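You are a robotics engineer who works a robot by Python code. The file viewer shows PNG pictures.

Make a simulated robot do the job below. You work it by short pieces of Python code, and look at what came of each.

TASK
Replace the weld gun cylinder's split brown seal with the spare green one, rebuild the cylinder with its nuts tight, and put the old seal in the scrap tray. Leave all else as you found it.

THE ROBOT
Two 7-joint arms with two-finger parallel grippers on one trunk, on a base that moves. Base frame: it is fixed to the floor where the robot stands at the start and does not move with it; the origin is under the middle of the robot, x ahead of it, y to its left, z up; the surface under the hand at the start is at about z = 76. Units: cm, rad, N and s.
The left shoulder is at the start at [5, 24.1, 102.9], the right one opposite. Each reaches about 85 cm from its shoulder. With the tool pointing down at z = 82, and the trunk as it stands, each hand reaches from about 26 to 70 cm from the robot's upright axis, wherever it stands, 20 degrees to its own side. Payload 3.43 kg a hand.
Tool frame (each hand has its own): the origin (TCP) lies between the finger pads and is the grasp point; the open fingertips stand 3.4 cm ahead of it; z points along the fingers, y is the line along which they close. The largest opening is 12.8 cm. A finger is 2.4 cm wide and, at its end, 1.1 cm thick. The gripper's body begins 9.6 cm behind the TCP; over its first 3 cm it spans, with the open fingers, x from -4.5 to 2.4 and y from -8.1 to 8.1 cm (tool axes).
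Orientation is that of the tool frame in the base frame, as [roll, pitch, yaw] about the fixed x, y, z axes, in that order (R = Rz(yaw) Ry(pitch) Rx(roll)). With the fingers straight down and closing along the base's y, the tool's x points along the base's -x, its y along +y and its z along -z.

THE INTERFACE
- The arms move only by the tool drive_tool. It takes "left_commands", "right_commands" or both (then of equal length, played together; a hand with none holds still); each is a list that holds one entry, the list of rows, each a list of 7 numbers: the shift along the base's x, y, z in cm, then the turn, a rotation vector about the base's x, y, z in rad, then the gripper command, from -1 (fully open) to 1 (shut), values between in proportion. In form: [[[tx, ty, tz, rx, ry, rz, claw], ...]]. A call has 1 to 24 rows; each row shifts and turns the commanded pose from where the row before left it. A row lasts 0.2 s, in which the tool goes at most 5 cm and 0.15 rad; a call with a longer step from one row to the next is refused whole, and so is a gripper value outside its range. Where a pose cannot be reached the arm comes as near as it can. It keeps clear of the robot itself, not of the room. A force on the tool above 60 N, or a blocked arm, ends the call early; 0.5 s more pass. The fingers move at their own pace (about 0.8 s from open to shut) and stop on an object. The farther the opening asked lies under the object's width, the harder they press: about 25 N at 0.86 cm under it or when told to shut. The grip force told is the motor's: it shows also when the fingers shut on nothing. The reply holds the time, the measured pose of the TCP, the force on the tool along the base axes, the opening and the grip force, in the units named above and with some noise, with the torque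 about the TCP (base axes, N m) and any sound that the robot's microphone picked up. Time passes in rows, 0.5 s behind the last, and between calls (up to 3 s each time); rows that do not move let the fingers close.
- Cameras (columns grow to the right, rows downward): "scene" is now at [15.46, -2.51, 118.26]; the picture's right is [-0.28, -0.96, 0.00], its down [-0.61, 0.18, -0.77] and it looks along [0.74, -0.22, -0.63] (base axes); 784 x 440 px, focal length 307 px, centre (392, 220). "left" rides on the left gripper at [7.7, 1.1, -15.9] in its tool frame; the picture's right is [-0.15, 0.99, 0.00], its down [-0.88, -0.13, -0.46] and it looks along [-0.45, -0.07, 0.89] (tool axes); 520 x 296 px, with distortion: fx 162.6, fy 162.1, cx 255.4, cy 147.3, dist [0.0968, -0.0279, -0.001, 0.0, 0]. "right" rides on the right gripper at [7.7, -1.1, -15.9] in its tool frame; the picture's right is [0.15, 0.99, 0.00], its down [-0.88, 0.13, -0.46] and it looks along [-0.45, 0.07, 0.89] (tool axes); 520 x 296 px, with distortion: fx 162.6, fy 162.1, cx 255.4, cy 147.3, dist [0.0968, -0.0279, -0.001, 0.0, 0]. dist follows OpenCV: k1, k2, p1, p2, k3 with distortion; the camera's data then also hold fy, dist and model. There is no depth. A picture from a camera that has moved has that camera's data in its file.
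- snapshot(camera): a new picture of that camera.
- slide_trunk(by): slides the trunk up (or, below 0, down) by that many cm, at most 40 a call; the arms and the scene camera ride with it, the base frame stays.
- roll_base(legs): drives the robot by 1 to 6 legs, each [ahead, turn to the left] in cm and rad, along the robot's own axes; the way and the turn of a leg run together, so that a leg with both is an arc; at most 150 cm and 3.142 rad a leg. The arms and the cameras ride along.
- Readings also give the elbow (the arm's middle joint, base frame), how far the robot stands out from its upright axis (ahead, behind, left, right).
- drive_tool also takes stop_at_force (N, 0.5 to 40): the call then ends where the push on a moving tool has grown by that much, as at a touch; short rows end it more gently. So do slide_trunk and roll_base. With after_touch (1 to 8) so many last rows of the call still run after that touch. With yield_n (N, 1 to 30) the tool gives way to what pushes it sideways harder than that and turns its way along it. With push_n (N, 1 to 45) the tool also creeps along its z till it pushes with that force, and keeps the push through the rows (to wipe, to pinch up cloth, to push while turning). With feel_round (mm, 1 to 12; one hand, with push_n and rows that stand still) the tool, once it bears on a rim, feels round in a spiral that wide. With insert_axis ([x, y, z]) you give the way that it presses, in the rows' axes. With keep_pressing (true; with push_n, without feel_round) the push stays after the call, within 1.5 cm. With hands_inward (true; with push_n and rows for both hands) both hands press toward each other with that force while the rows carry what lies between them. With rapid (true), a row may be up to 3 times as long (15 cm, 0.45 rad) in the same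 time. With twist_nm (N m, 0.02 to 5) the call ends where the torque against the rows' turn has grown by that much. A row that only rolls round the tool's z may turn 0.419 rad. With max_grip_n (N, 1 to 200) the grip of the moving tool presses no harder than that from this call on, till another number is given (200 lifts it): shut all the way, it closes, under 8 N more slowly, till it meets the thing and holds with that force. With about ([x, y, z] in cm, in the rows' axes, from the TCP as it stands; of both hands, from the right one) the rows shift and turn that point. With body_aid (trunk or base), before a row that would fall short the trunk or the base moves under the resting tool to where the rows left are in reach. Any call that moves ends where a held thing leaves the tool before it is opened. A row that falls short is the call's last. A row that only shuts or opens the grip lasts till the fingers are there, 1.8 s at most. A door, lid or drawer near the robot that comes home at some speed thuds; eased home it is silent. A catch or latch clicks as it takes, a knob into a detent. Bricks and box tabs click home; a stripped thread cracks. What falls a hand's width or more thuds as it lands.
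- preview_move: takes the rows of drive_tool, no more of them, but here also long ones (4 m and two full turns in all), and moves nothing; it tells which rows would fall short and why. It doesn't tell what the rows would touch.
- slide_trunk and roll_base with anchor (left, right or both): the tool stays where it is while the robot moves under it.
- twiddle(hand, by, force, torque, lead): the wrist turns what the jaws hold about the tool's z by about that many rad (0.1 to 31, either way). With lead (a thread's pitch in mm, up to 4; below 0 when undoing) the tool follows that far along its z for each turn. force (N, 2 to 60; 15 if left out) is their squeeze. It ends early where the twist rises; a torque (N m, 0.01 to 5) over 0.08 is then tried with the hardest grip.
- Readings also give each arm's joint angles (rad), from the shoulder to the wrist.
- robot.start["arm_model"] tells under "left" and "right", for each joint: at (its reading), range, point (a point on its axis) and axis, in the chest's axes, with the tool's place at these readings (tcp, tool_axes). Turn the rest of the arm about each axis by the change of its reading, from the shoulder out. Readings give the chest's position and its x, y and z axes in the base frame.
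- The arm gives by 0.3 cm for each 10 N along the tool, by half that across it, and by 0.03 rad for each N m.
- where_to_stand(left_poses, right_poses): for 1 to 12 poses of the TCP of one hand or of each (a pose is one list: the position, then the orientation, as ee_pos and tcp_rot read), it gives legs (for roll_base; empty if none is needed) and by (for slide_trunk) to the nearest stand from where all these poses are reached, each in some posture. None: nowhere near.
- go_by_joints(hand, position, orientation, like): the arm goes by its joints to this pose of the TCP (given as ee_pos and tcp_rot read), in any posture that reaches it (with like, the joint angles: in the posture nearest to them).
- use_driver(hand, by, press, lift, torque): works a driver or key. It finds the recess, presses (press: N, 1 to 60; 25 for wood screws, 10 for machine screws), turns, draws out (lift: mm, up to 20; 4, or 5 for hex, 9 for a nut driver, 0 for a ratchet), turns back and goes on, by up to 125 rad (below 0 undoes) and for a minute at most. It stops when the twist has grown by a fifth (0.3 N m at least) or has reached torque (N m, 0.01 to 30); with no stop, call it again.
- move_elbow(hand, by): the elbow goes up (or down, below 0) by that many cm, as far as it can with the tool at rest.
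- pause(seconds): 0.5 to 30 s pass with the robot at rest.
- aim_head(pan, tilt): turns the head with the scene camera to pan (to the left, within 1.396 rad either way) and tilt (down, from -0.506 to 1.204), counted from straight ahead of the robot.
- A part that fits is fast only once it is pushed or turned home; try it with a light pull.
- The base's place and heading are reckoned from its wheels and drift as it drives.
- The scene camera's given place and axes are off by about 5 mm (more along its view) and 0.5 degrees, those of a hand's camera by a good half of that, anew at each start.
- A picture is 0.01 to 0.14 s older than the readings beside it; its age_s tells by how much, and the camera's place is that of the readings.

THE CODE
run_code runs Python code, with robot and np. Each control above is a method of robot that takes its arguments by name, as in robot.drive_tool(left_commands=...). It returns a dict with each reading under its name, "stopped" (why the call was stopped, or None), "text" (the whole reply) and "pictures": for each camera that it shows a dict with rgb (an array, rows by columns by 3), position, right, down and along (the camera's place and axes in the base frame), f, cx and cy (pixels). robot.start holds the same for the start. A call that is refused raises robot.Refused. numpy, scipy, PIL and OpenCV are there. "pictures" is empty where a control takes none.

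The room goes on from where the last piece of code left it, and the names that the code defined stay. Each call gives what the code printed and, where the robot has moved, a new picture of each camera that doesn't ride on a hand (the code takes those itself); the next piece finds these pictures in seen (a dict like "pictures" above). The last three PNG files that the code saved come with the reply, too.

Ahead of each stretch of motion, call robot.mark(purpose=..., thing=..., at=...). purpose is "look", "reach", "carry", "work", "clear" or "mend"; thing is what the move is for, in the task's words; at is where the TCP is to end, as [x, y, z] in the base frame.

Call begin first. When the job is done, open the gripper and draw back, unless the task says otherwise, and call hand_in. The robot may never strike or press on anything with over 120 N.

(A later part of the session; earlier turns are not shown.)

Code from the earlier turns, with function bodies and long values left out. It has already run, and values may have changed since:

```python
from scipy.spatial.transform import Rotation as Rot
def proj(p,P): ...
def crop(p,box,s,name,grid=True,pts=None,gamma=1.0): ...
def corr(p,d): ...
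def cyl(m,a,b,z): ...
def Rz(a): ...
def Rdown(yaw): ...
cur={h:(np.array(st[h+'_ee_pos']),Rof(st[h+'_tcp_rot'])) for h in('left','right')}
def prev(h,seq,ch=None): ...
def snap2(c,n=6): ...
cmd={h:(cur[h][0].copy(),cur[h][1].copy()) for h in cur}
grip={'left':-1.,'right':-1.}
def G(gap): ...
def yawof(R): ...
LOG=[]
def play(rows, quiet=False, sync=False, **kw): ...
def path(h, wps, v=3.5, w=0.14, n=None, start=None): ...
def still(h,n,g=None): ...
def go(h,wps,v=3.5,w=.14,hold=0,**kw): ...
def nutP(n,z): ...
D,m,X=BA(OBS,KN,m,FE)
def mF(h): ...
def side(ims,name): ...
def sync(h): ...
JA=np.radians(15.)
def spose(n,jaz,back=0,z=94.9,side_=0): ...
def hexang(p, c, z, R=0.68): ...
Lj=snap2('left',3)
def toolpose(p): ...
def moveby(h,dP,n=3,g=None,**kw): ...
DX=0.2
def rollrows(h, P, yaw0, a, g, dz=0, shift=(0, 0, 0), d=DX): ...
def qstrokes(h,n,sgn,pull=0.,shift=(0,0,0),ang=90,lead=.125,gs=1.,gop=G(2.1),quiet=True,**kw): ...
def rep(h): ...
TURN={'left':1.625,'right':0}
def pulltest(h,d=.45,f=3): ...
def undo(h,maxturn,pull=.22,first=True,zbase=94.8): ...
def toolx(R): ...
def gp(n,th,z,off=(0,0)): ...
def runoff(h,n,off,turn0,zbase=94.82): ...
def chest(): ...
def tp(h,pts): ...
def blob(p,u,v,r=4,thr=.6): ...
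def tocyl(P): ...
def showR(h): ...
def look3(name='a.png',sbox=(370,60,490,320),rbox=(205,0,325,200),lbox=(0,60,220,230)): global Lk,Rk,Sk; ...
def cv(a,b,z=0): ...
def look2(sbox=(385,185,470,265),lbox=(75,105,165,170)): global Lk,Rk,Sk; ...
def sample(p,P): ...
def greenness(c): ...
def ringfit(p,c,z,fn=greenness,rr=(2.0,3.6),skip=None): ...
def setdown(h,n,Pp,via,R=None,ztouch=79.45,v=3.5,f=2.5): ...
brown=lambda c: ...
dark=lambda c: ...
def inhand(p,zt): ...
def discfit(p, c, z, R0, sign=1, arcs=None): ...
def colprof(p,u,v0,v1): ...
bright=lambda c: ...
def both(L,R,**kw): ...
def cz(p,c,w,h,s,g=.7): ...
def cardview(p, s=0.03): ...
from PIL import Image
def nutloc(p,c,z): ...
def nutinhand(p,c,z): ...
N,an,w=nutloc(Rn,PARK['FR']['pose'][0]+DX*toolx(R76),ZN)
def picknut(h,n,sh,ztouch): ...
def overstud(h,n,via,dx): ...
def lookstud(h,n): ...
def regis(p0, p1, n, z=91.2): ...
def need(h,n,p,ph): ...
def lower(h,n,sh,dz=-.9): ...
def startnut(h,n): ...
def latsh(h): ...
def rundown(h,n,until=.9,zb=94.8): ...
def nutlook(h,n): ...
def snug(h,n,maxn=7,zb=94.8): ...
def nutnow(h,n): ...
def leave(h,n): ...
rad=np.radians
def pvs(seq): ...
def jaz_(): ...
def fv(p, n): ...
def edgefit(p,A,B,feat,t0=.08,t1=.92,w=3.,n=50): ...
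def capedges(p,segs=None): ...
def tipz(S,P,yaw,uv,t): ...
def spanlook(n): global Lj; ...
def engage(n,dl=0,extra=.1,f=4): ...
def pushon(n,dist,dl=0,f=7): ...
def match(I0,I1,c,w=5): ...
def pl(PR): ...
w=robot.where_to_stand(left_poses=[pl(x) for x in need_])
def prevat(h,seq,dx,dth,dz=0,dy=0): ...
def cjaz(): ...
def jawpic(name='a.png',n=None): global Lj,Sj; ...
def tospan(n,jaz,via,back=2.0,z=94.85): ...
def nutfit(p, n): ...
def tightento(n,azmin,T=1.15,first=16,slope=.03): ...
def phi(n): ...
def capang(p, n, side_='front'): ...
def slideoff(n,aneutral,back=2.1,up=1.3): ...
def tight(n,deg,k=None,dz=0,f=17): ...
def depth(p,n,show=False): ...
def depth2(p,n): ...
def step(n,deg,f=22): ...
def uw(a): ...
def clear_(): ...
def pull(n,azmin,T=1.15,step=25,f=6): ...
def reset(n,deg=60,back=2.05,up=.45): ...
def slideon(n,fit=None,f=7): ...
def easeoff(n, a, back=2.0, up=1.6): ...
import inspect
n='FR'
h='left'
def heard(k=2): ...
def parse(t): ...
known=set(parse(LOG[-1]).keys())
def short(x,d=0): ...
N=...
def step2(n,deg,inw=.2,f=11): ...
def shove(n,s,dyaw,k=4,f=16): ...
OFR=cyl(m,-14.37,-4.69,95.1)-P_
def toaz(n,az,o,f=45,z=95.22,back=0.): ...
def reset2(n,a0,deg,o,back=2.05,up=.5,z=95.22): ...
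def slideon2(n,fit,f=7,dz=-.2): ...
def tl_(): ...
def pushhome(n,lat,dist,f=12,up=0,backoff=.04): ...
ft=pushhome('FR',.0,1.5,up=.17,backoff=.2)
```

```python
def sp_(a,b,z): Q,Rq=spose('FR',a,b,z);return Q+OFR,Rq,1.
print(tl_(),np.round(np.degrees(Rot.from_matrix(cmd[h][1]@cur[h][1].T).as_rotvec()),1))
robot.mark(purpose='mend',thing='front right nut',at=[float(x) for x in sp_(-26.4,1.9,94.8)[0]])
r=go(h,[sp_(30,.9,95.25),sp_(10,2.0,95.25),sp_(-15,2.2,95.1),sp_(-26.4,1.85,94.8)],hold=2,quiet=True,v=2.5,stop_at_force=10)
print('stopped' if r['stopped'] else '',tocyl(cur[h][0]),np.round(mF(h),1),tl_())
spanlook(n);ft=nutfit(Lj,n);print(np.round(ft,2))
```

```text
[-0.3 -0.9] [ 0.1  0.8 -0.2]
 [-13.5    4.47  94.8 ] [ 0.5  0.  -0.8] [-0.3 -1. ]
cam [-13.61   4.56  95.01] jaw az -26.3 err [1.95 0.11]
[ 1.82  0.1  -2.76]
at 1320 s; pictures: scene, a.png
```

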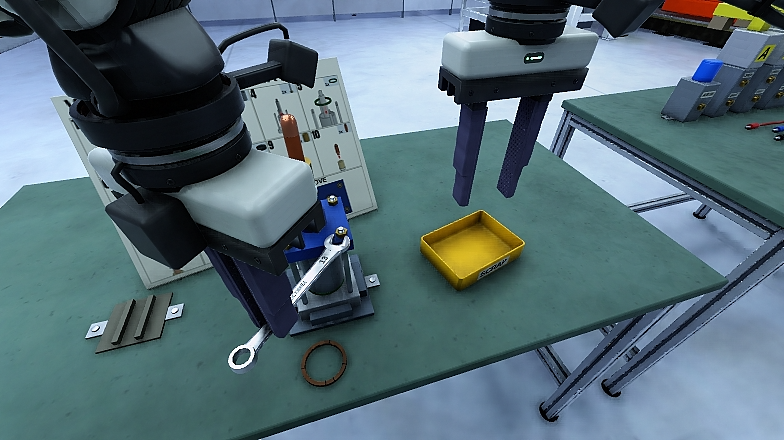

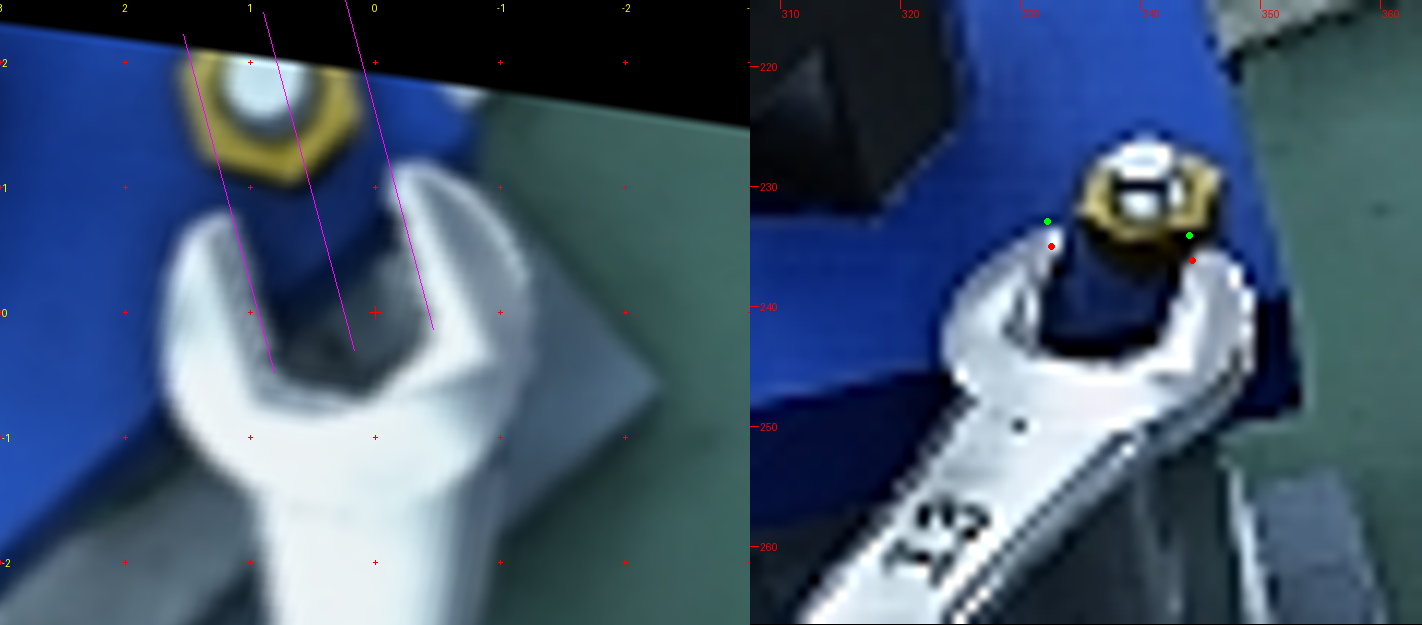

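```python
ft=pushhome('FR',.11,1.86,up=0,backoff=0,f=10)
```

```text
stopped [-12.74   4.38  94.74] [-3.   3.4  1.2] [0.3 0.7]
cam [-12.93   4.38  94.95] jaw az -26.6 err [1.28 0.04]
[ 1.39 -0.02  1.99]
at 1322 s; pictures: scene, a.png
```

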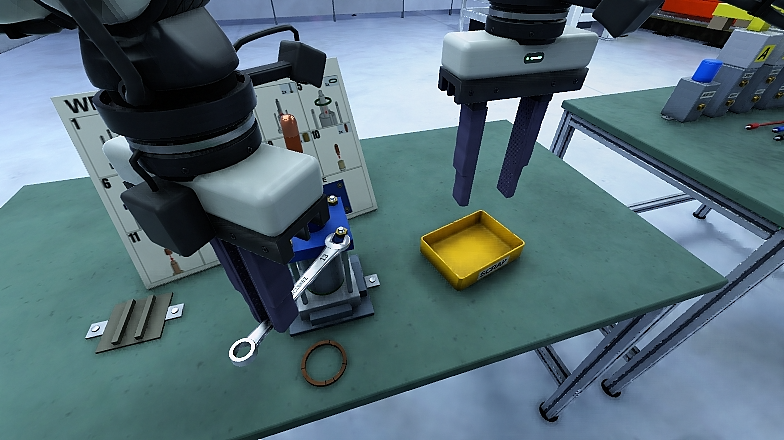

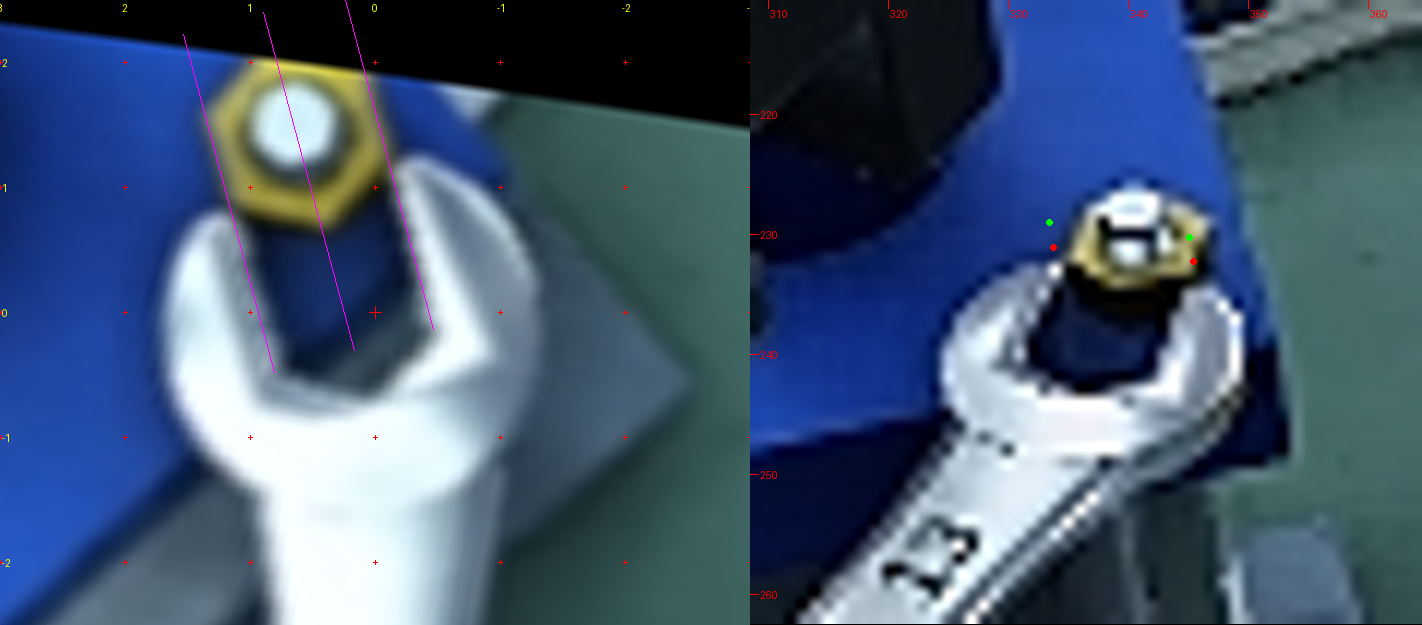

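```python
def twostage(n,ah,lf,up=0,f=12):
    y0=rad(yawof(cur[h][1]));y=y0+JA;d=np.array([np.cos(y),np.sin(y),0]);l=np.array([-d[1],d[0],0])
    rv=Rot.from_matrix(Rdown(y0)@cur[h][1].T).as_rotvec()
    if np.linalg.norm(rv)<rad(.5): rv=rv*0
    a1=max(ah,1.55)
    rw=lambda v,r_=(0,0,0): list(v)+list(r_)+[1.]
    rows=[rw(d*(ah-a1)+l*(lf-.13)+[0,0,up],rv),rw(d*(a1-1.55)),rw(d*.2),rw(d*.15),rw(l*.1),rw(l*.1),rw(d*.1)]+[rw(d*.22-l*.014)]*5+still(h,1,1.)
    r=play({h:rows},stop_at_force=f,quiet=True)
    print('stopped' if r['stopped'] else '',tocyl(cur[h][0]),np.round(mF(h),1),tl_())
    spanlook(n);ft=nutfit(Lj,n);print(np.round(ft,2));return ft
ft=twostage('FR',1.36,-.02,up=.08)
```

```text
[-11.67   3.91  94.92] [-4.1  1.5  0.4] [-0.4 -0.5]
cam [-11.82   3.89  95.06] jaw az -26.5 err [ 0.06 -0.05]
[-0.   -0.03 -0.37]
at 1325 s; pictures: scene, a.png
```

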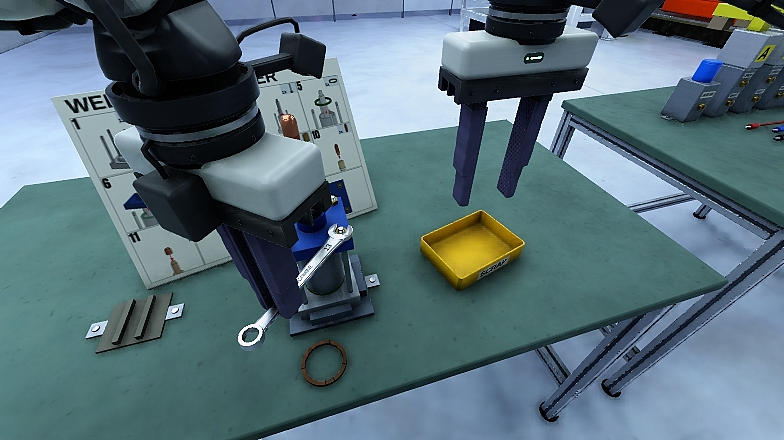

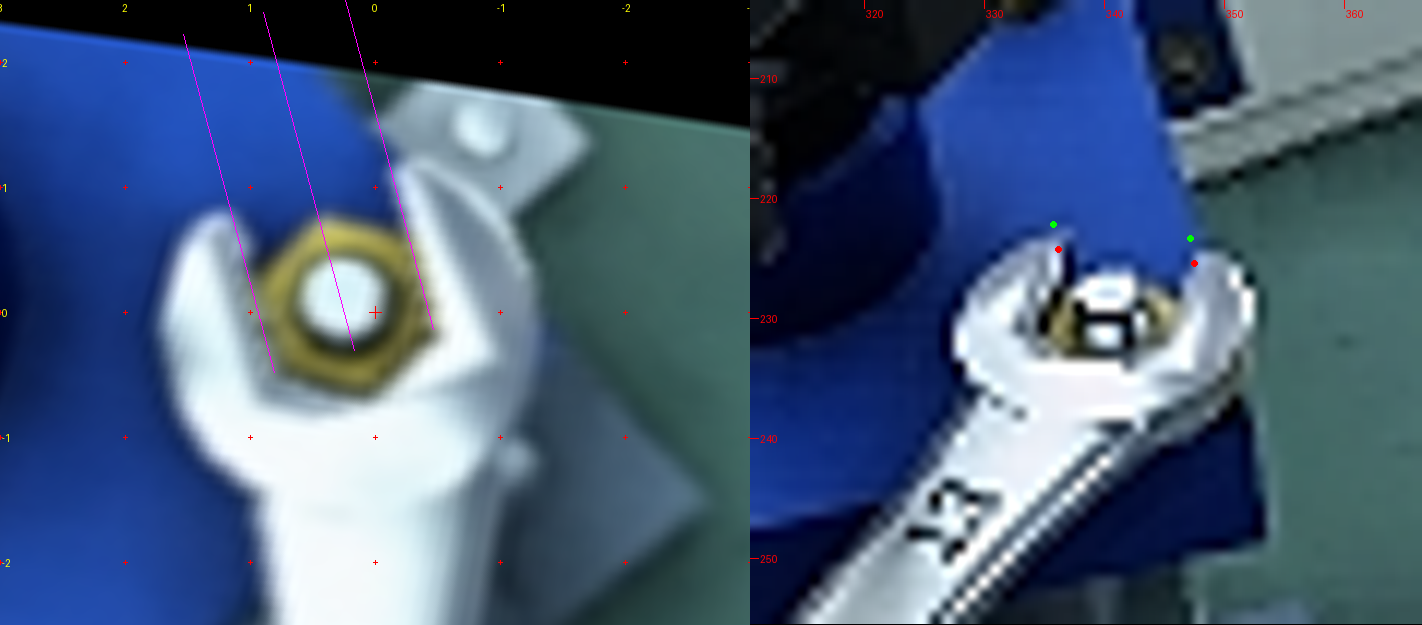

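```python
robot.mark(purpose='mend',thing='front right nut',at=[float(x) for x in spose('FR',40,0,94.8)[0]])
T=toaz('FR',8,OFR,z=94.8)
if T<-.2: T=toaz('FR',41,OFR,z=94.82)
```

```text
jaw az 7.3 T -1.09 Frad -2.9 Fz 0.1  [-14.35  -1.75  94.83] gap 1.23
nut (np.float64(2.0), array([-0.12, -0.27, -5.45])) []
jaw az 40.5 T -0.51 Frad 0.8 Fz 0.0  [-13.3   -8.18  94.94] gap 1.24
nut (np.float64(36.6), array([-0.06, -0.17, -3.98])) []
at 1331 s; pictures: scene, a.png
```

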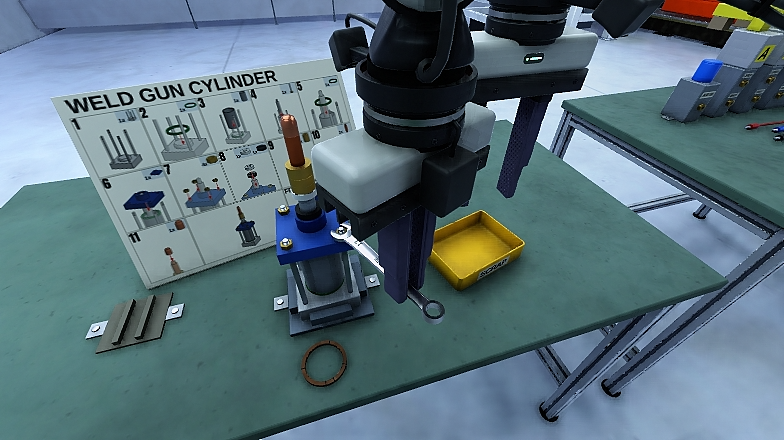

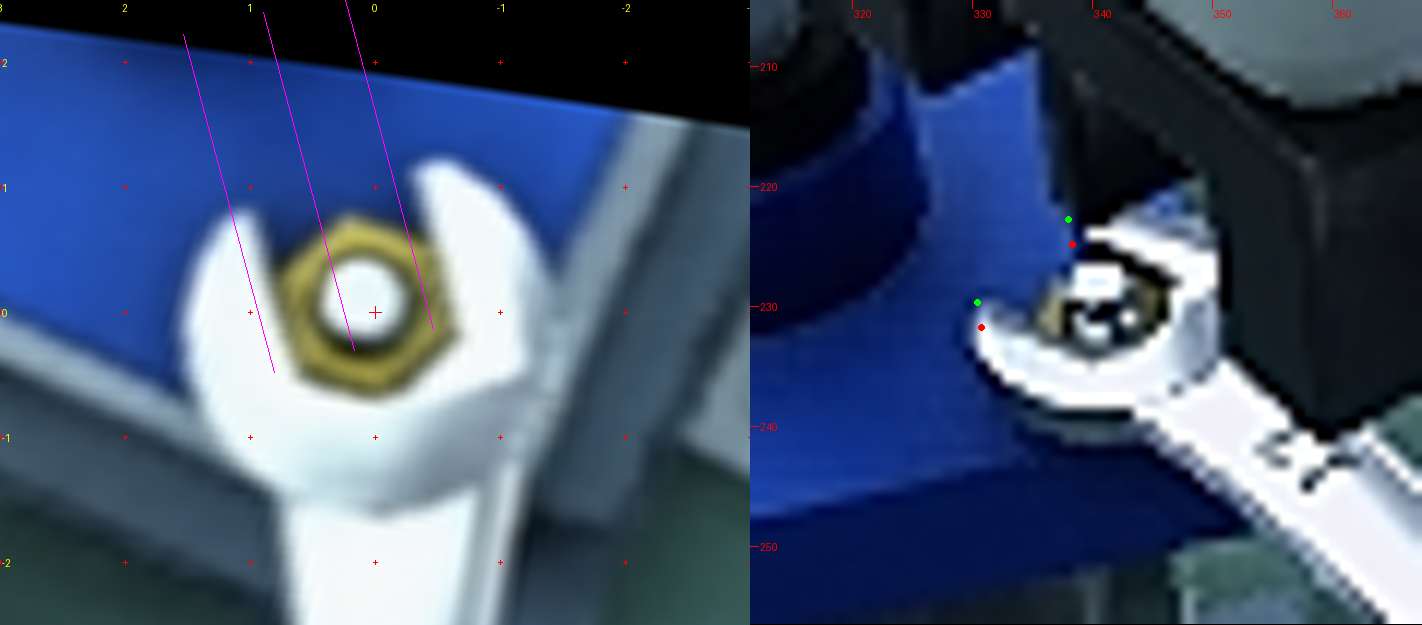

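```python
T=toaz('FR',36.2,OFR,z=94.8)
if abs(T)<.35:
    robot.mark(purpose='mend',thing='front right nut',at=[float(x) for x in spose('FR',-24,2,94.9)[0]])
    a0=jaz_()+nutfit(Lj,n)[2]-.5;print('a0',a0,tl_())
    sync('left') if False else None
    cmd[h]=(cmd[h][0],Rz(rad(yawof(cmd[h][1])-yawof(cur[h][1])))@cur[h][1])
    ft=reset2('FR',a0,-60,OFR,z=94.78,back=1.95,up=.35);print(tl_())
```

```text
jaw az 36.3 T 0.01 Frad -0.9 Fz -0.6  [-13.65  -7.63  94.72] gap 1.21
nut (np.float64(35.8), array([-0.03, -0.11, -0.53])) []
a0 35.295880782875756 [-0.5 -0.7]
 [-13.89   4.41  94.95] [-0.2 -0.1 -0.5]
cam [-14.01   4.41  95.06] jaw az -24.2 err [ 2.15 -0.04]
[ 2.17 -0.17  2.53]
[0.3 0.1]
at 1339 s; pictures: scene, a.png
```

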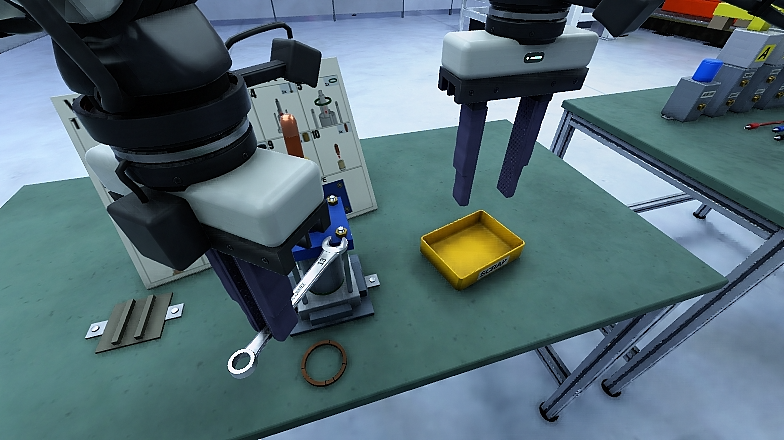

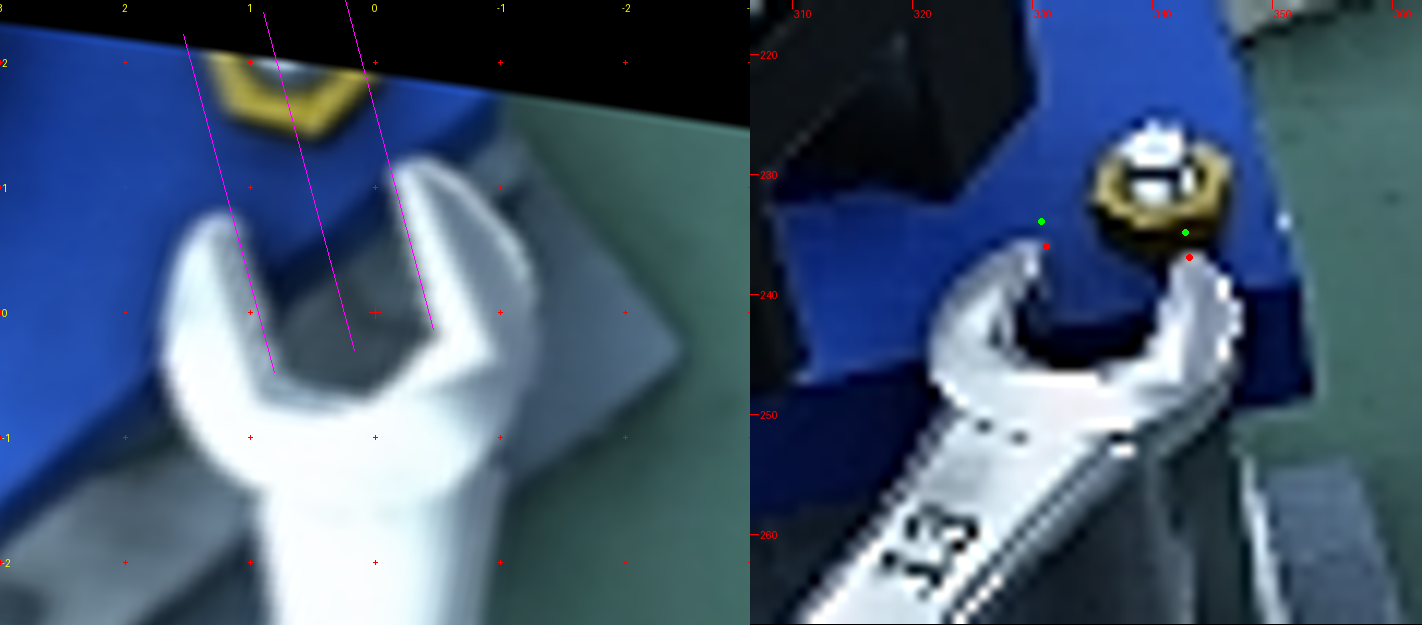

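```python
robot.mark(purpose='mend',thing='front right nut',at=[float(x) for x in spose('FR',36,0,94.85)[0]])
ft=twostage('FR',2.17,-.14,up=-.03)
if abs(ft[0])<.2 and abs(ft[1])<.2:
    T=toaz('FR',5,OFR,z=94.85)
    if abs(phi(n)[1][2])<8: T=toaz('FR',33,OFR,z=94.85)
```

```text
[-12.06   3.36  94.94] [ 0.5 -0.3 -0.9] [0.3 0.1]
cam [-12.08   3.5   95.03] jaw az -24.4 err [0.03 0.03]
[ 0.04 -0.02 -0.49]
jaw az 5.1 T -0.28 Frad -3.1 Fz -0.2  [-14.32  -1.63  94.87] gap 1.21
nut (np.float64(1.9), array([ 0.05, -0.1 , -3.27])) []
jaw az 33.0 T -0.01 Frad -2.0 Fz 0.1  [-13.92  -7.08  94.9 ] gap 1.21
nut (np.float64(29.4), array([ 0.04, -0.12, -3.54])) []
at 1348 s; pictures: scene, a.png
```

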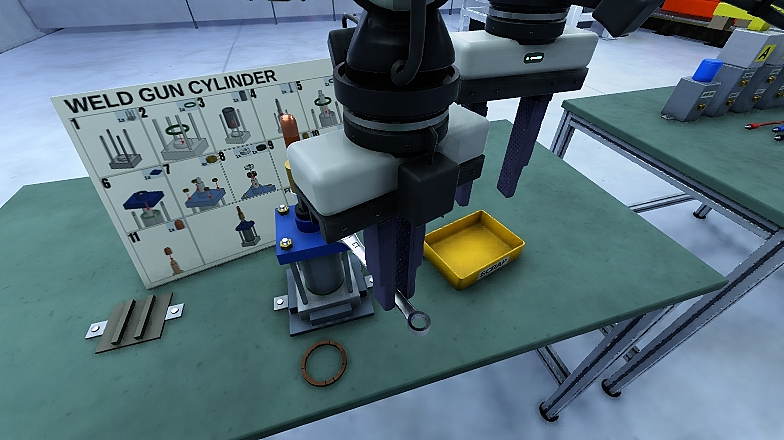

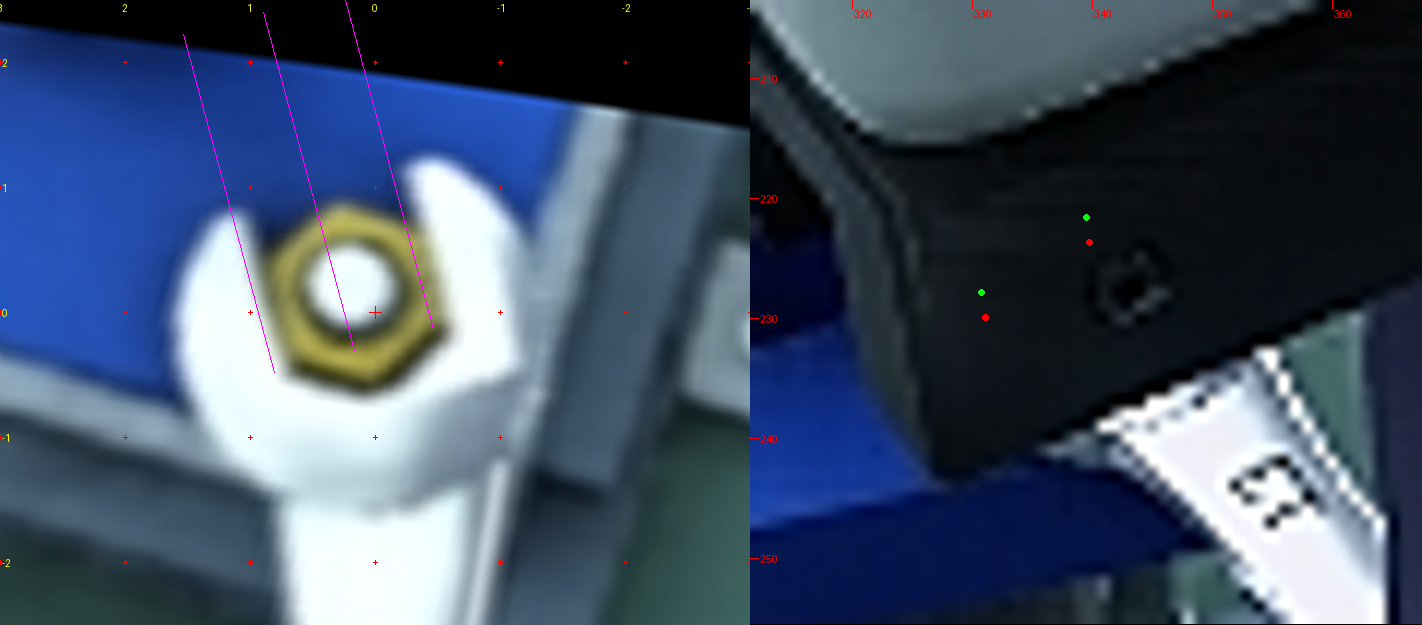

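```python
for i in (181,182,183,184,197,198):
    d_=parse(LOG[i]);print(i,'L',tocyl(d_['left_ee_pos']),np.round(d_['left_tcp_rot'],2),'R',tocyl(d_['right_ee_pos']),np.round(d_['right_tcp_rot'],2),d_['right_joint angles'])
print('DX',DX)
```

```text
181 L [-0.23 20.92 98.99] [3.14 0.01 2.91] R [-10.   -12.89  79.55] [ 3.14 -0.    1.33] [ 1.75  0.84 -1.76  2.22 -1.5   1.45 -0.16]
182 L [-0.24 20.92 98.99] [3.14 0.01 2.91] R [-3.11 -3.52 95.94] [ 3.14 -0.    1.34] [ 1.98  0.44 -1.56  1.68 -1.18  1.71 -0.26]
183 L [-0.23 20.92 98.99] [3.14 0.01 2.91] R [-3.3  -3.52 95.45] [ 3.14 -0.    1.33] [ 1.97  0.44 -1.56  1.7  -1.19  1.7  -0.26]
184 L [-0.22 20.88 98.99] [3.14 0.01 2.91] R [-3.49 -3.24 95.37] [ 3.14 -0.01 -0.25] [ 2.13  0.42 -1.75  1.7  -1.07  1.57  1.28]
197 L [-0.23 20.92 98.96] [3.14 0.01 2.91] R [-3.34 -3.29 94.81] [-3.14  0.   -0.05] [ 2.03  0.44 -1.66  1.7  -1.14  1.63  1.1 ]
198 L [-0.22 20.93 98.95] [3.14 0.01 2.91] R [-3.49 -3.32 97.43] [-3.14  0.   -0.05] [ 2.07  0.43 -1.63  1.66 -1.1   1.68  1.09]
DX 0.2
at 1348 s; pictures: none, as the robot has not moved
```

```python
h='left'
cmd[h]=(cmd[h][0],Rz(rad(yawof(cmd[h][1])-yawof(cur[h][1])))@cur[h][1])
WAIT=sp_(-44,12,97)
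robot.mark(purpose='clear',thing='front right nut',at=[float(x) for x in WAIT[0]])
r=go(h,[sp_(30.2,.05,94.85),sp_(30.2,1.3,94.95),sp_(29,2.2,95.4)],v=1.6,quiet=True,stop_at_force=10)
print('stopped' if r['stopped'] else '',tocyl(cur[h][0]),np.round(mF(h),1))
if not r['stopped']:
    Rr_=Rdown(rad(30)+m['psi']);Pr_=nutP('FR',97.6)-DX*toolx(Rr_)
    rl=path('left',[sp_(10,4.5,96.3),sp_(-20,8.5,97),WAIT],v=3.5)
    rr=path('right',[(cyl(m,-5,-17,98.3),Rdown(rad(120)+m['psi']),G(4)),(cyl(m,-4.3,-9,98.2),Rdown(rad(70)+m['psi']),G(2.6)),(Pr_,Rr_,G(2.3))],v=3.5)
    lead=6;N_=max(len(rl),len(rr)+lead)
    rl+=still('left',N_-len(rl),1.);rr=still('right',lead,grip['right'])+rr;rr+=still('right',N_-len(rr),rr[-1][6])
    print(len(rl),tocyl(WAIT[0]))
    robot.mark(purpose='mend',thing='front right nut',at=[float(x) for x in Pr_])
    r=play({'left':rl,'right':rr},quiet=True)
    print(r['stopped'],[ln for ln in r['text'].split('\n') if ln.split(': ')[0] not in known and 'mean' not in ln])
    for hh in('left','right'): print(hh,tocyl(cur[hh][0]),'err',np.round(cur[hh][0]-cmd[hh][0],2),'yaw',round(yawof(cur[hh][1])-np.degrees(m['psi']),1))
```

```text
[-16.15  -7.17  95.38] [-0.4 -0.3 -1.5]
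27 [-17.95  14.47  97.  ]
None ["right joints allow a turn about the tool's z of: [2.967, -3.491]"]
left [-18.09  14.5   97.  ] err [-0.13  0.06  0.  ] yaw 301.7
right [-3.39 -3.52 97.46] err [ 0.06 -0.13 -0.14] yaw 30.0
at 1356 s; pictures: scene
```

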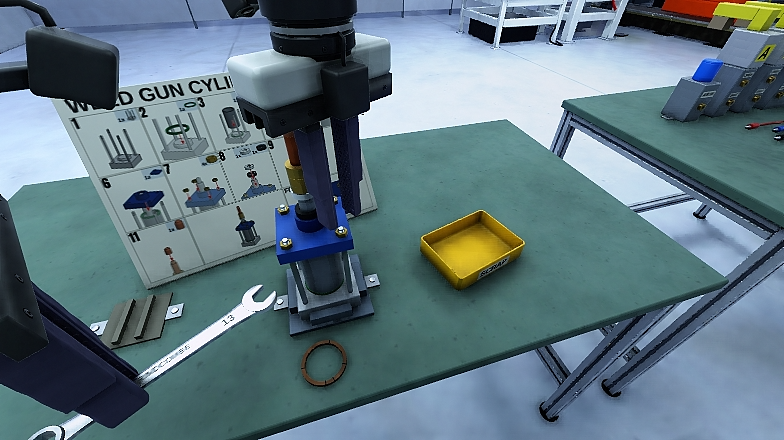

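```python
h='right'
p=snap2(h,3);s=snap2('scene',6);P,R=toolpose(p);print('cam',tocyl(P),'yaw',yawof(R)-np.degrees(m['psi']))
S_free=s
N,an,w=nutloc(p,nutP('FR',0),91.9);print('nut',tocyl(N),an,w)
for nn in ('FL','BR','BL'):
    try:
        N2,an2,w2=nutloc(p,nutP(nn,0),91.85);print(nn,tocyl(N2),an2,w2)
    except Exception as e: print(nn,e)
side([crop(p,(195,70,315,190),5,None,gamma=.7),cz(s,cyl(m,-3,0,91.5),42,26,11)],'a.png')
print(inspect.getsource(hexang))
```

```text
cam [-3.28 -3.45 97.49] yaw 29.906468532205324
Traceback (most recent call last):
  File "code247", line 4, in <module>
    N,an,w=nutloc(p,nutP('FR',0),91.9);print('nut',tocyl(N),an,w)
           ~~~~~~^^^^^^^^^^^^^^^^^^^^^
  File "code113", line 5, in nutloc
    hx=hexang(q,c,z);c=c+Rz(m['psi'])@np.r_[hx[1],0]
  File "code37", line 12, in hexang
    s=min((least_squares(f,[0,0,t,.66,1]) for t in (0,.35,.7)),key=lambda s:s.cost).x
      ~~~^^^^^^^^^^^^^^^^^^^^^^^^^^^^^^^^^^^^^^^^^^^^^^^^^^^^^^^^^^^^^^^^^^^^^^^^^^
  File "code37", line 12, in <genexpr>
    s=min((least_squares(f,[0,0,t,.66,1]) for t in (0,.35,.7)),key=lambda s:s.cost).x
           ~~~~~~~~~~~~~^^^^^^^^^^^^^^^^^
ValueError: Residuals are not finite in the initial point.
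at 1356 s; pictures: none, as the robot has not moved
```

```python
q=corr(p,D['right']);print(proj(q,nutP('FR',91.9)))
Image.fromarray(p['rgb']).resize((1040,592),Image.BICUBIC).save('b.png')
side([cz(s,cyl(m,-3,0,91.5),42,26,14)],'a.png')
```

```text
[[253.63 125.54]]
at 1356 s; pictures: b.png, a.png
```

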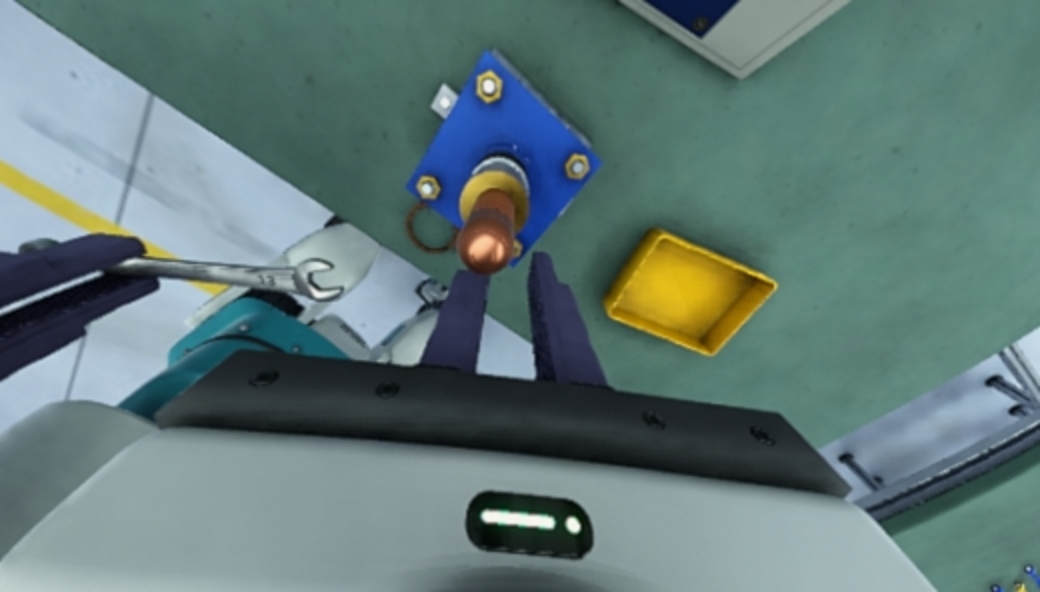

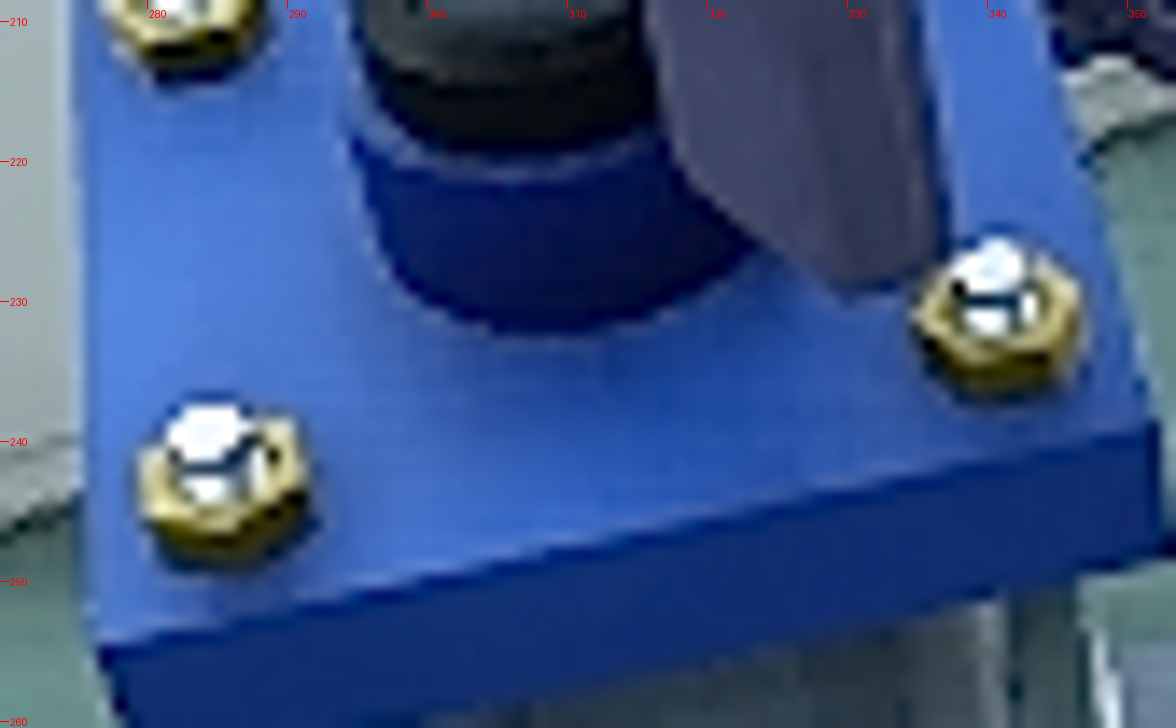

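```python
Ns={}
for nn in ('FL','BR','BL'):
    N2,an2,w2=nutloc(p,nutP(nn,0),91.85);Ns[nn]=tocyl(N2);print(nn,tocyl(N2),an2,w2)
FRc=Ns['FL']+Ns['BR']-Ns['BL'];print('FR',FRc,' hand point',tocyl(P+DX*toolx(R)),'cmd point',tocyl(cmd[h][0]+DX*toolx(cmd[h][1])))
for Rq,zq in ((Rdown(m['psi']),94.85),(Rdown(m['psi']+np.pi/2),94.85)):
    print(prev('right',[(nutP('FR',zq)-DX*toolx(Rq),Rq)])['text'][:200])
```

```text
FL [-3.08  3.2  91.85] 4.0 0.58
BR [ 3.57 -3.25 91.85] 0.7 0.57
BL [ 3.45  3.29 91.85] 30.7 0.58
FR [-2.97 -3.34 91.85]  hand point [-3.1  -3.35 97.49] cmd point [-3.31 -3.31 97.6 ]
every row is in reach
every row is in reach
at 1356 s; pictures: scene
```

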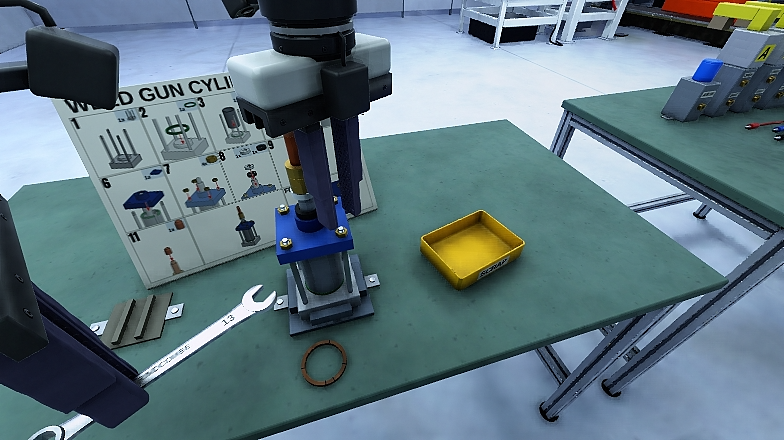

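```python
h='right';n='FR'
robot.mark(purpose='mend',thing='front right nut',at=[float(x) for x in nutP(n,95.5)])
dP=cv(.1,0,0)+[0,0,94.86-97.49]
r=play({h:[list(dP/4)+[0,0,0,G(2.1)]]*4},stop_at_force=4,quiet=True)
print(r['stopped'],tocyl(cur[h][0]),np.round(mF(h),1))
if not r['stopped']:
    y=np.radians(yawof(cmd[h][1]))
    r=play({h:[[0,0,0,0,0,0,1.]]+rollrows(h,None,y,np.pi/3,1.,.02)+still(h,2,1.)},quiet=True);TURN[h]=.14+1/6;rep(h)
    nutlook(h,n)
```

```text
None [-3.43 -3.55 94.69] [ 0.9 -0.6 -0.4]
t1359.7 turns0.31 cam[ 47.36 -16.64  94.86] cam-cmd[-0.06  0.08 -0.13] rd-cmd[-0.11 -0.1  -0.18] F[-1.46  1.71  0.06] Mz0.03 gap1.2
at 1360 s; pictures: scene, a.png
```

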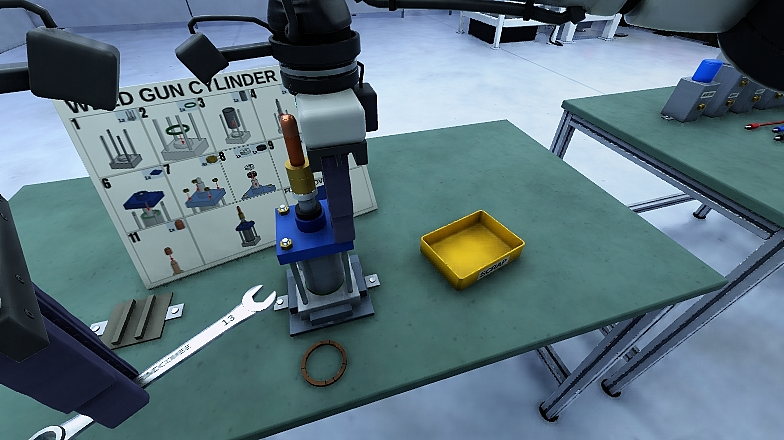

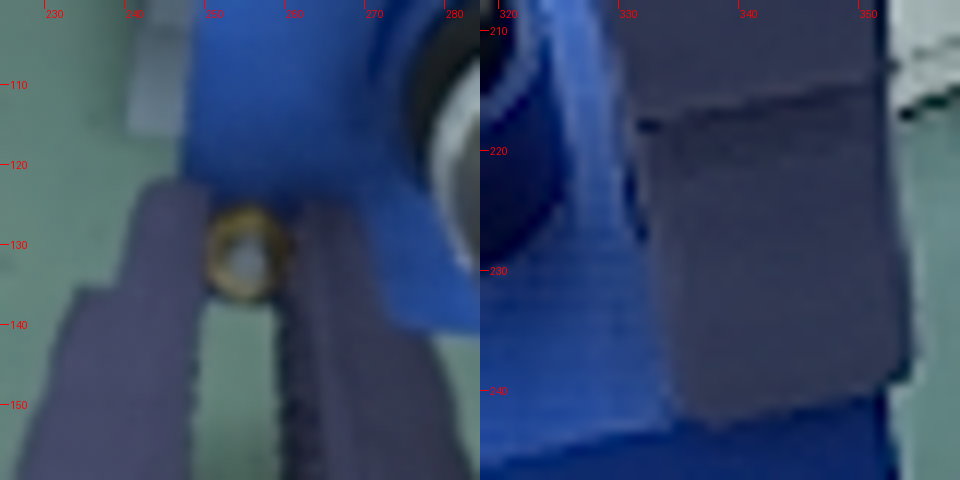

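```python
def runoff2(h,zbase=94.82):
    while TURN[h]<3.7:
        F=mF(h);zc_=toolpose(snap2(h,1))[0][2]
        sh=np.r_[np.clip(.015*F[:2],-.08,.08),np.clip(.5*(zbase+.125*TURN[h]-zc_),-.1,.1)]
        r=qstrokes(h,2,1,shift=sh)
        if r['stopped']: return 'stopped'
        if np.abs(mF(h)).max()>7: return 'force'
    first=True
    while TURN[h]<6.5:
        F=mF(h);sh=np.r_[np.clip(.015*F[:2],-.08,.08),.22 if first else 0];first=False
        r=qstrokes(h,1,1,pull=.22,shift=sh)
        if r['stopped']: return 'stopped'
        if mF(h)[2]>-1.0: return 'no pull'
    return 'more'
print(runoff2(h));nutlook(h,n)
```

```text
t1366.7 turns0.81 cam[ 47.35 -16.73  94.89] cam-cmd[-0.05 -0.05 -0.17] rd-cmd[-0.11  0.02 -0.09] F[-0.17  3.61  0.01] Mz0.03 gap1.2  
t1373.2 turns1.31 cam[ 47.22 -16.66  95.03] cam-cmd[-0.18 -0.03 -0.1 ] rd-cmd[ 0.01 -0.14 -0.06] F[0.39 1.78 0.24] Mz-0.01 gap1.2  
t1380.2 turns1.81 cam[ 47.32 -16.71  95.2 ] cam-cmd[-0.08 -0.11  0.03] rd-cmd[-0.   -0.14 -0.09] F[ 0.36  0.57 -0.21] Mz0.02 gap1.2  
t1387.0 turns2.31 cam[ 47.26 -16.64  95.06] cam-cmd[-0.15 -0.05 -0.1 ] rd-cmd[-0.01 -0.16 -0.07] F[ 0.61 -0.45  0.38] Mz0.0 gap1.2  
t1394.2 turns2.81 cam[ 47.4  -16.73  95.25] cam-cmd[-0.02 -0.12  0.  ] rd-cmd[-0.04 -0.12 -0.07] F[-0.04  0.32  1.69] Mz-0.01 gap1.2  
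t1401.0 turns3.31 cam[ 47.28 -16.58  95.31] cam-cmd[-0.13  0.02  0.04] rd-cmd[-0.04 -0.08 -0.08] F[0.21 0.96 0.26] Mz0.02 gap1.2  
t1408.0 turns3.81 cam[ 47.16 -16.68  95.31] cam-cmd[-0.26 -0.09  0.02] rd-cmd[-0.05 -0.13 -0.11] F[-1.52 -0.72 -0.1 ] Mz0.01 gap1.2  
t1412.2 turns4.06 cam[ 47.22 -16.75  95.23] cam-cmd[-0.18 -0.15 -0.31] rd-cmd[-0.03 -0.13 -0.32] F[ 0.72 -0.5  -3.55] Mz0.03 gap1.38  
t1416.0 turns4.31 cam[ 47.3  -16.61  95.29] cam-cmd[-0.1  -0.01 -0.28] rd-cmd[-0.04 -0.09 -0.36] F[ 0.4  -0.39 -5.83] Mz0.05 gap1.21  
t1420.2 turns4.56 cam[ 47.36 -16.74  95.38] cam-cmd[-0.06 -0.13 -0.23] rd-cmd[-0.01 -0.13 -0.17] F[-0.25 -0.56 -5.61] Mz0.03 gap1.39  
t1424.4 turns4.81 cam[ 47.37 -16.7   95.34] cam-cmd[-0.04 -0.09 -0.3 ] rd-cmd[ 0.   -0.08 -0.25] F[-0.17  0.35 -5.65] Mz-0.02 gap1.24  
t1428.6 turns5.06 cam[ 47.35 -16.68  95.39] cam-cmd[-0.06 -0.07 -0.28] rd-cmd[-0.01 -0.11 -0.27] F[-0.74  0.48 -5.49] Mz-0.02 gap1.37  
t1432.9 turns5.31 cam[ 47.37 -16.7   95.47] cam-cmd[-0.03 -0.09 -0.23] rd-cmd[-0.03 -0.05 -0.23] F[-0.44 -0.27 -0.07] Mz-0.03 gap1.25  
no pull
at 1433 s; pictures: scene, a.png
```

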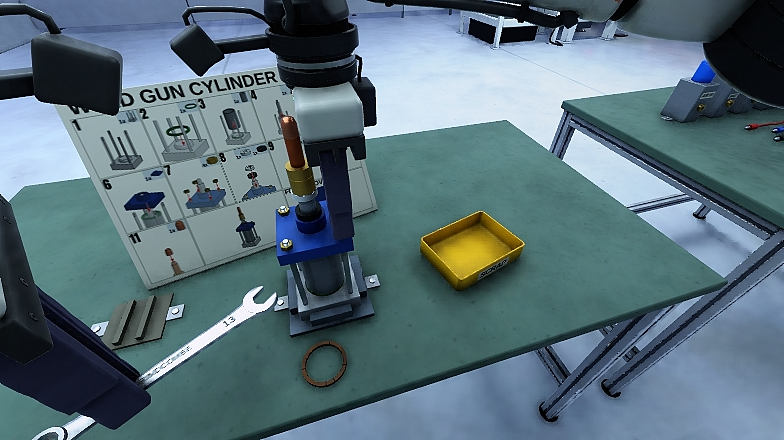

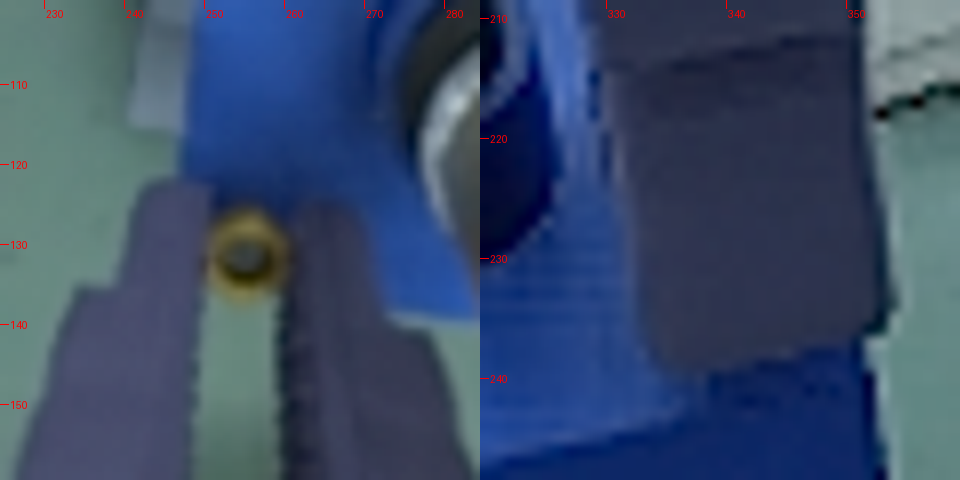

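```python
r=play({h:[[0,0,.1,0,0,0,1.]]*3+still(h,2,1.)},stop_at_force=3,quiet=True);print('lift',r['stopped'],tocyl(cur[h][0]),np.round(mF(h),1))
if not r['stopped']:
    r=play({h:[[0,0,-.08,0,0,0,1.]]*10+still(h,2,1.)},stop_at_force=2.5,quiet=True);print('lower',bool(r['stopped']),tocyl(cur[h][0]),np.round(mF(h),1))
    rep(h);nutlook(h,n)
```

```text
lift None [-3.3  -3.43 95.75] [-0.1  0.2 -0.2]
lower True [-3.33 -3.56 95.25] [0.5 0.  0.3]
t1436.6 turns5.31 cam[ 47.26 -16.8   95.3 ] cam-cmd[-0.03 -0.06  0.05] rd-cmd[0. 0. 0.] F[0.5 0.  0.3] Mz0.0 gap1.25 stopped in row 10 (right hand): the force on the tool changed by as much as was asked; the commanded pose now lies on the row's line, as far along as the tool got
at 1437 s; pictures: scene, a.png
```

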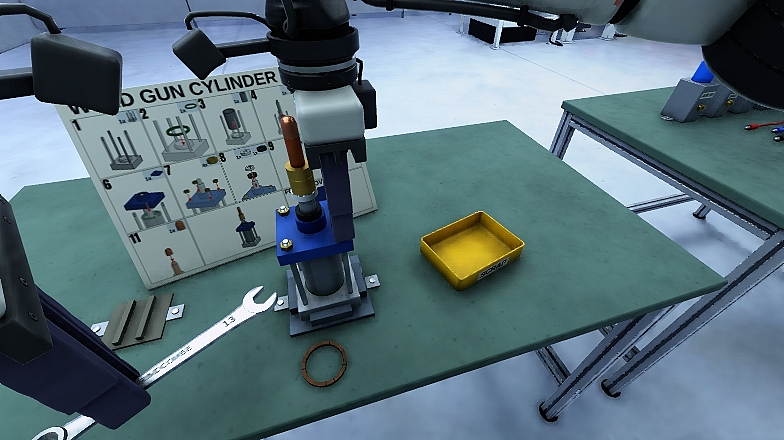

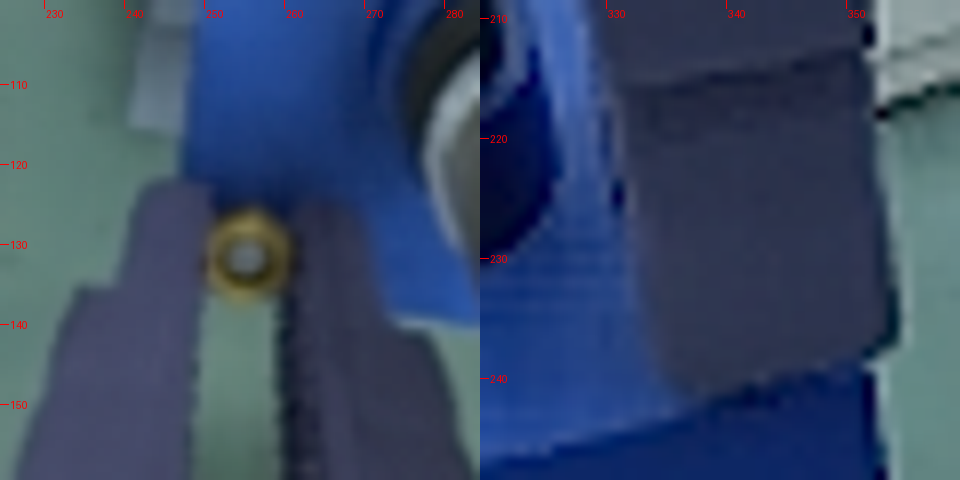

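```python
robot.mark(purpose='work',thing='front right nut',at=[float(x) for x in nutP(n,94.8)])
y=np.radians(yawof(cmd[h][1]))
r=play({h:[[0,0,-.1,0,0,0,1.]]+rollrows(h,None,y,-np.pi/2,1.,-.04)+still(h,2,1.)},quiet=True);TURN[h]=5-.25;rep(h)
CNT=90
if np.abs(mF(h)).max()<8:
    print(rundown(h,n,until=.3));nutlook(h,n)
```

```text
t1438.1 turns4.75 cam[ 47.33 -16.46  95.26] cam-cmd[0.19 0.04 0.15] rd-cmd[0.07 0.03 0.2 ] F[-0.96 -1.66  3.46] Mz0.02 gap1.25  
t1445.5 turns4.25 cam[ 47.17 -16.41  95.12] cam-cmd[0.04 0.12 0.01] rd-cmd[ 0.08  0.02 -0.  ] F[-0.1  -1.23  0.41] Mz-0.02 gap1.25  
t1452.3 turns3.75 cam[ 47.24 -16.38  95.16] cam-cmd[0.12 0.16 0.01] rd-cmd[-0.03  0.08 -0.08] F[-0.29 -0.35  0.34] Mz0.01 gap1.25  
t1458.9 turns3.25 cam[ 47.27 -16.39  95.18] cam-cmd[0.14 0.16 0.03] rd-cmd[ 0.01  0.08 -0.05] F[ 1.05 -0.19  0.48] Mz0.0 gap1.25  
t1465.9 turns2.75 cam[ 47.21 -16.53  95.08] cam-cmd[ 0.07  0.02 -0.02] rd-cmd[-0.06  0.08 -0.06] F[ 0.17 -0.04  2.7 ] Mz0.0 gap1.25  
t1473.5 turns2.25 cam[ 47.15 -16.43  94.91] cam-cmd[ 0.01  0.12 -0.15] rd-cmd[ 0.07  0.13 -0.17] F[-0.91  0.78  0.4 ] Mz0.02 gap1.25  
t1480.9 turns1.75 cam[ 47.32 -16.44  94.87] cam-cmd[ 0.19  0.1  -0.22] rd-cmd[ 0.   -0.1  -0.18] F[ 1.24 -0.36 -0.34] Mz0.03 gap1.25  
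t1488.6 turns1.25 cam[ 47.24 -16.44  95.03] cam-cmd[ 0.1   0.11 -0.08] rd-cmd[-0.04  0.03  0.06] F[ 0.22 -0.27  0.22] Mz-0.01 gap1.22  
t1495.6 turns0.75 cam[ 47.31 -16.47  94.79] cam-cmd[ 0.16  0.08 -0.21] rd-cmd[ 0.03  0.04 -0.1 ] F[-2.03 -0.47  0.  ] Mz-0.02 gap1.24  
t1502.9 turns0.25 cam[ 47.14 -16.46  94.91] cam-cmd[ 0.02  0.1  -0.08] rd-cmd[ 0.04  0.05 -0.11] F[-0.15  0.69  0.15] Mz-0.02 gap1.21  
near
at 1503 s; pictures: scene, a.png
```

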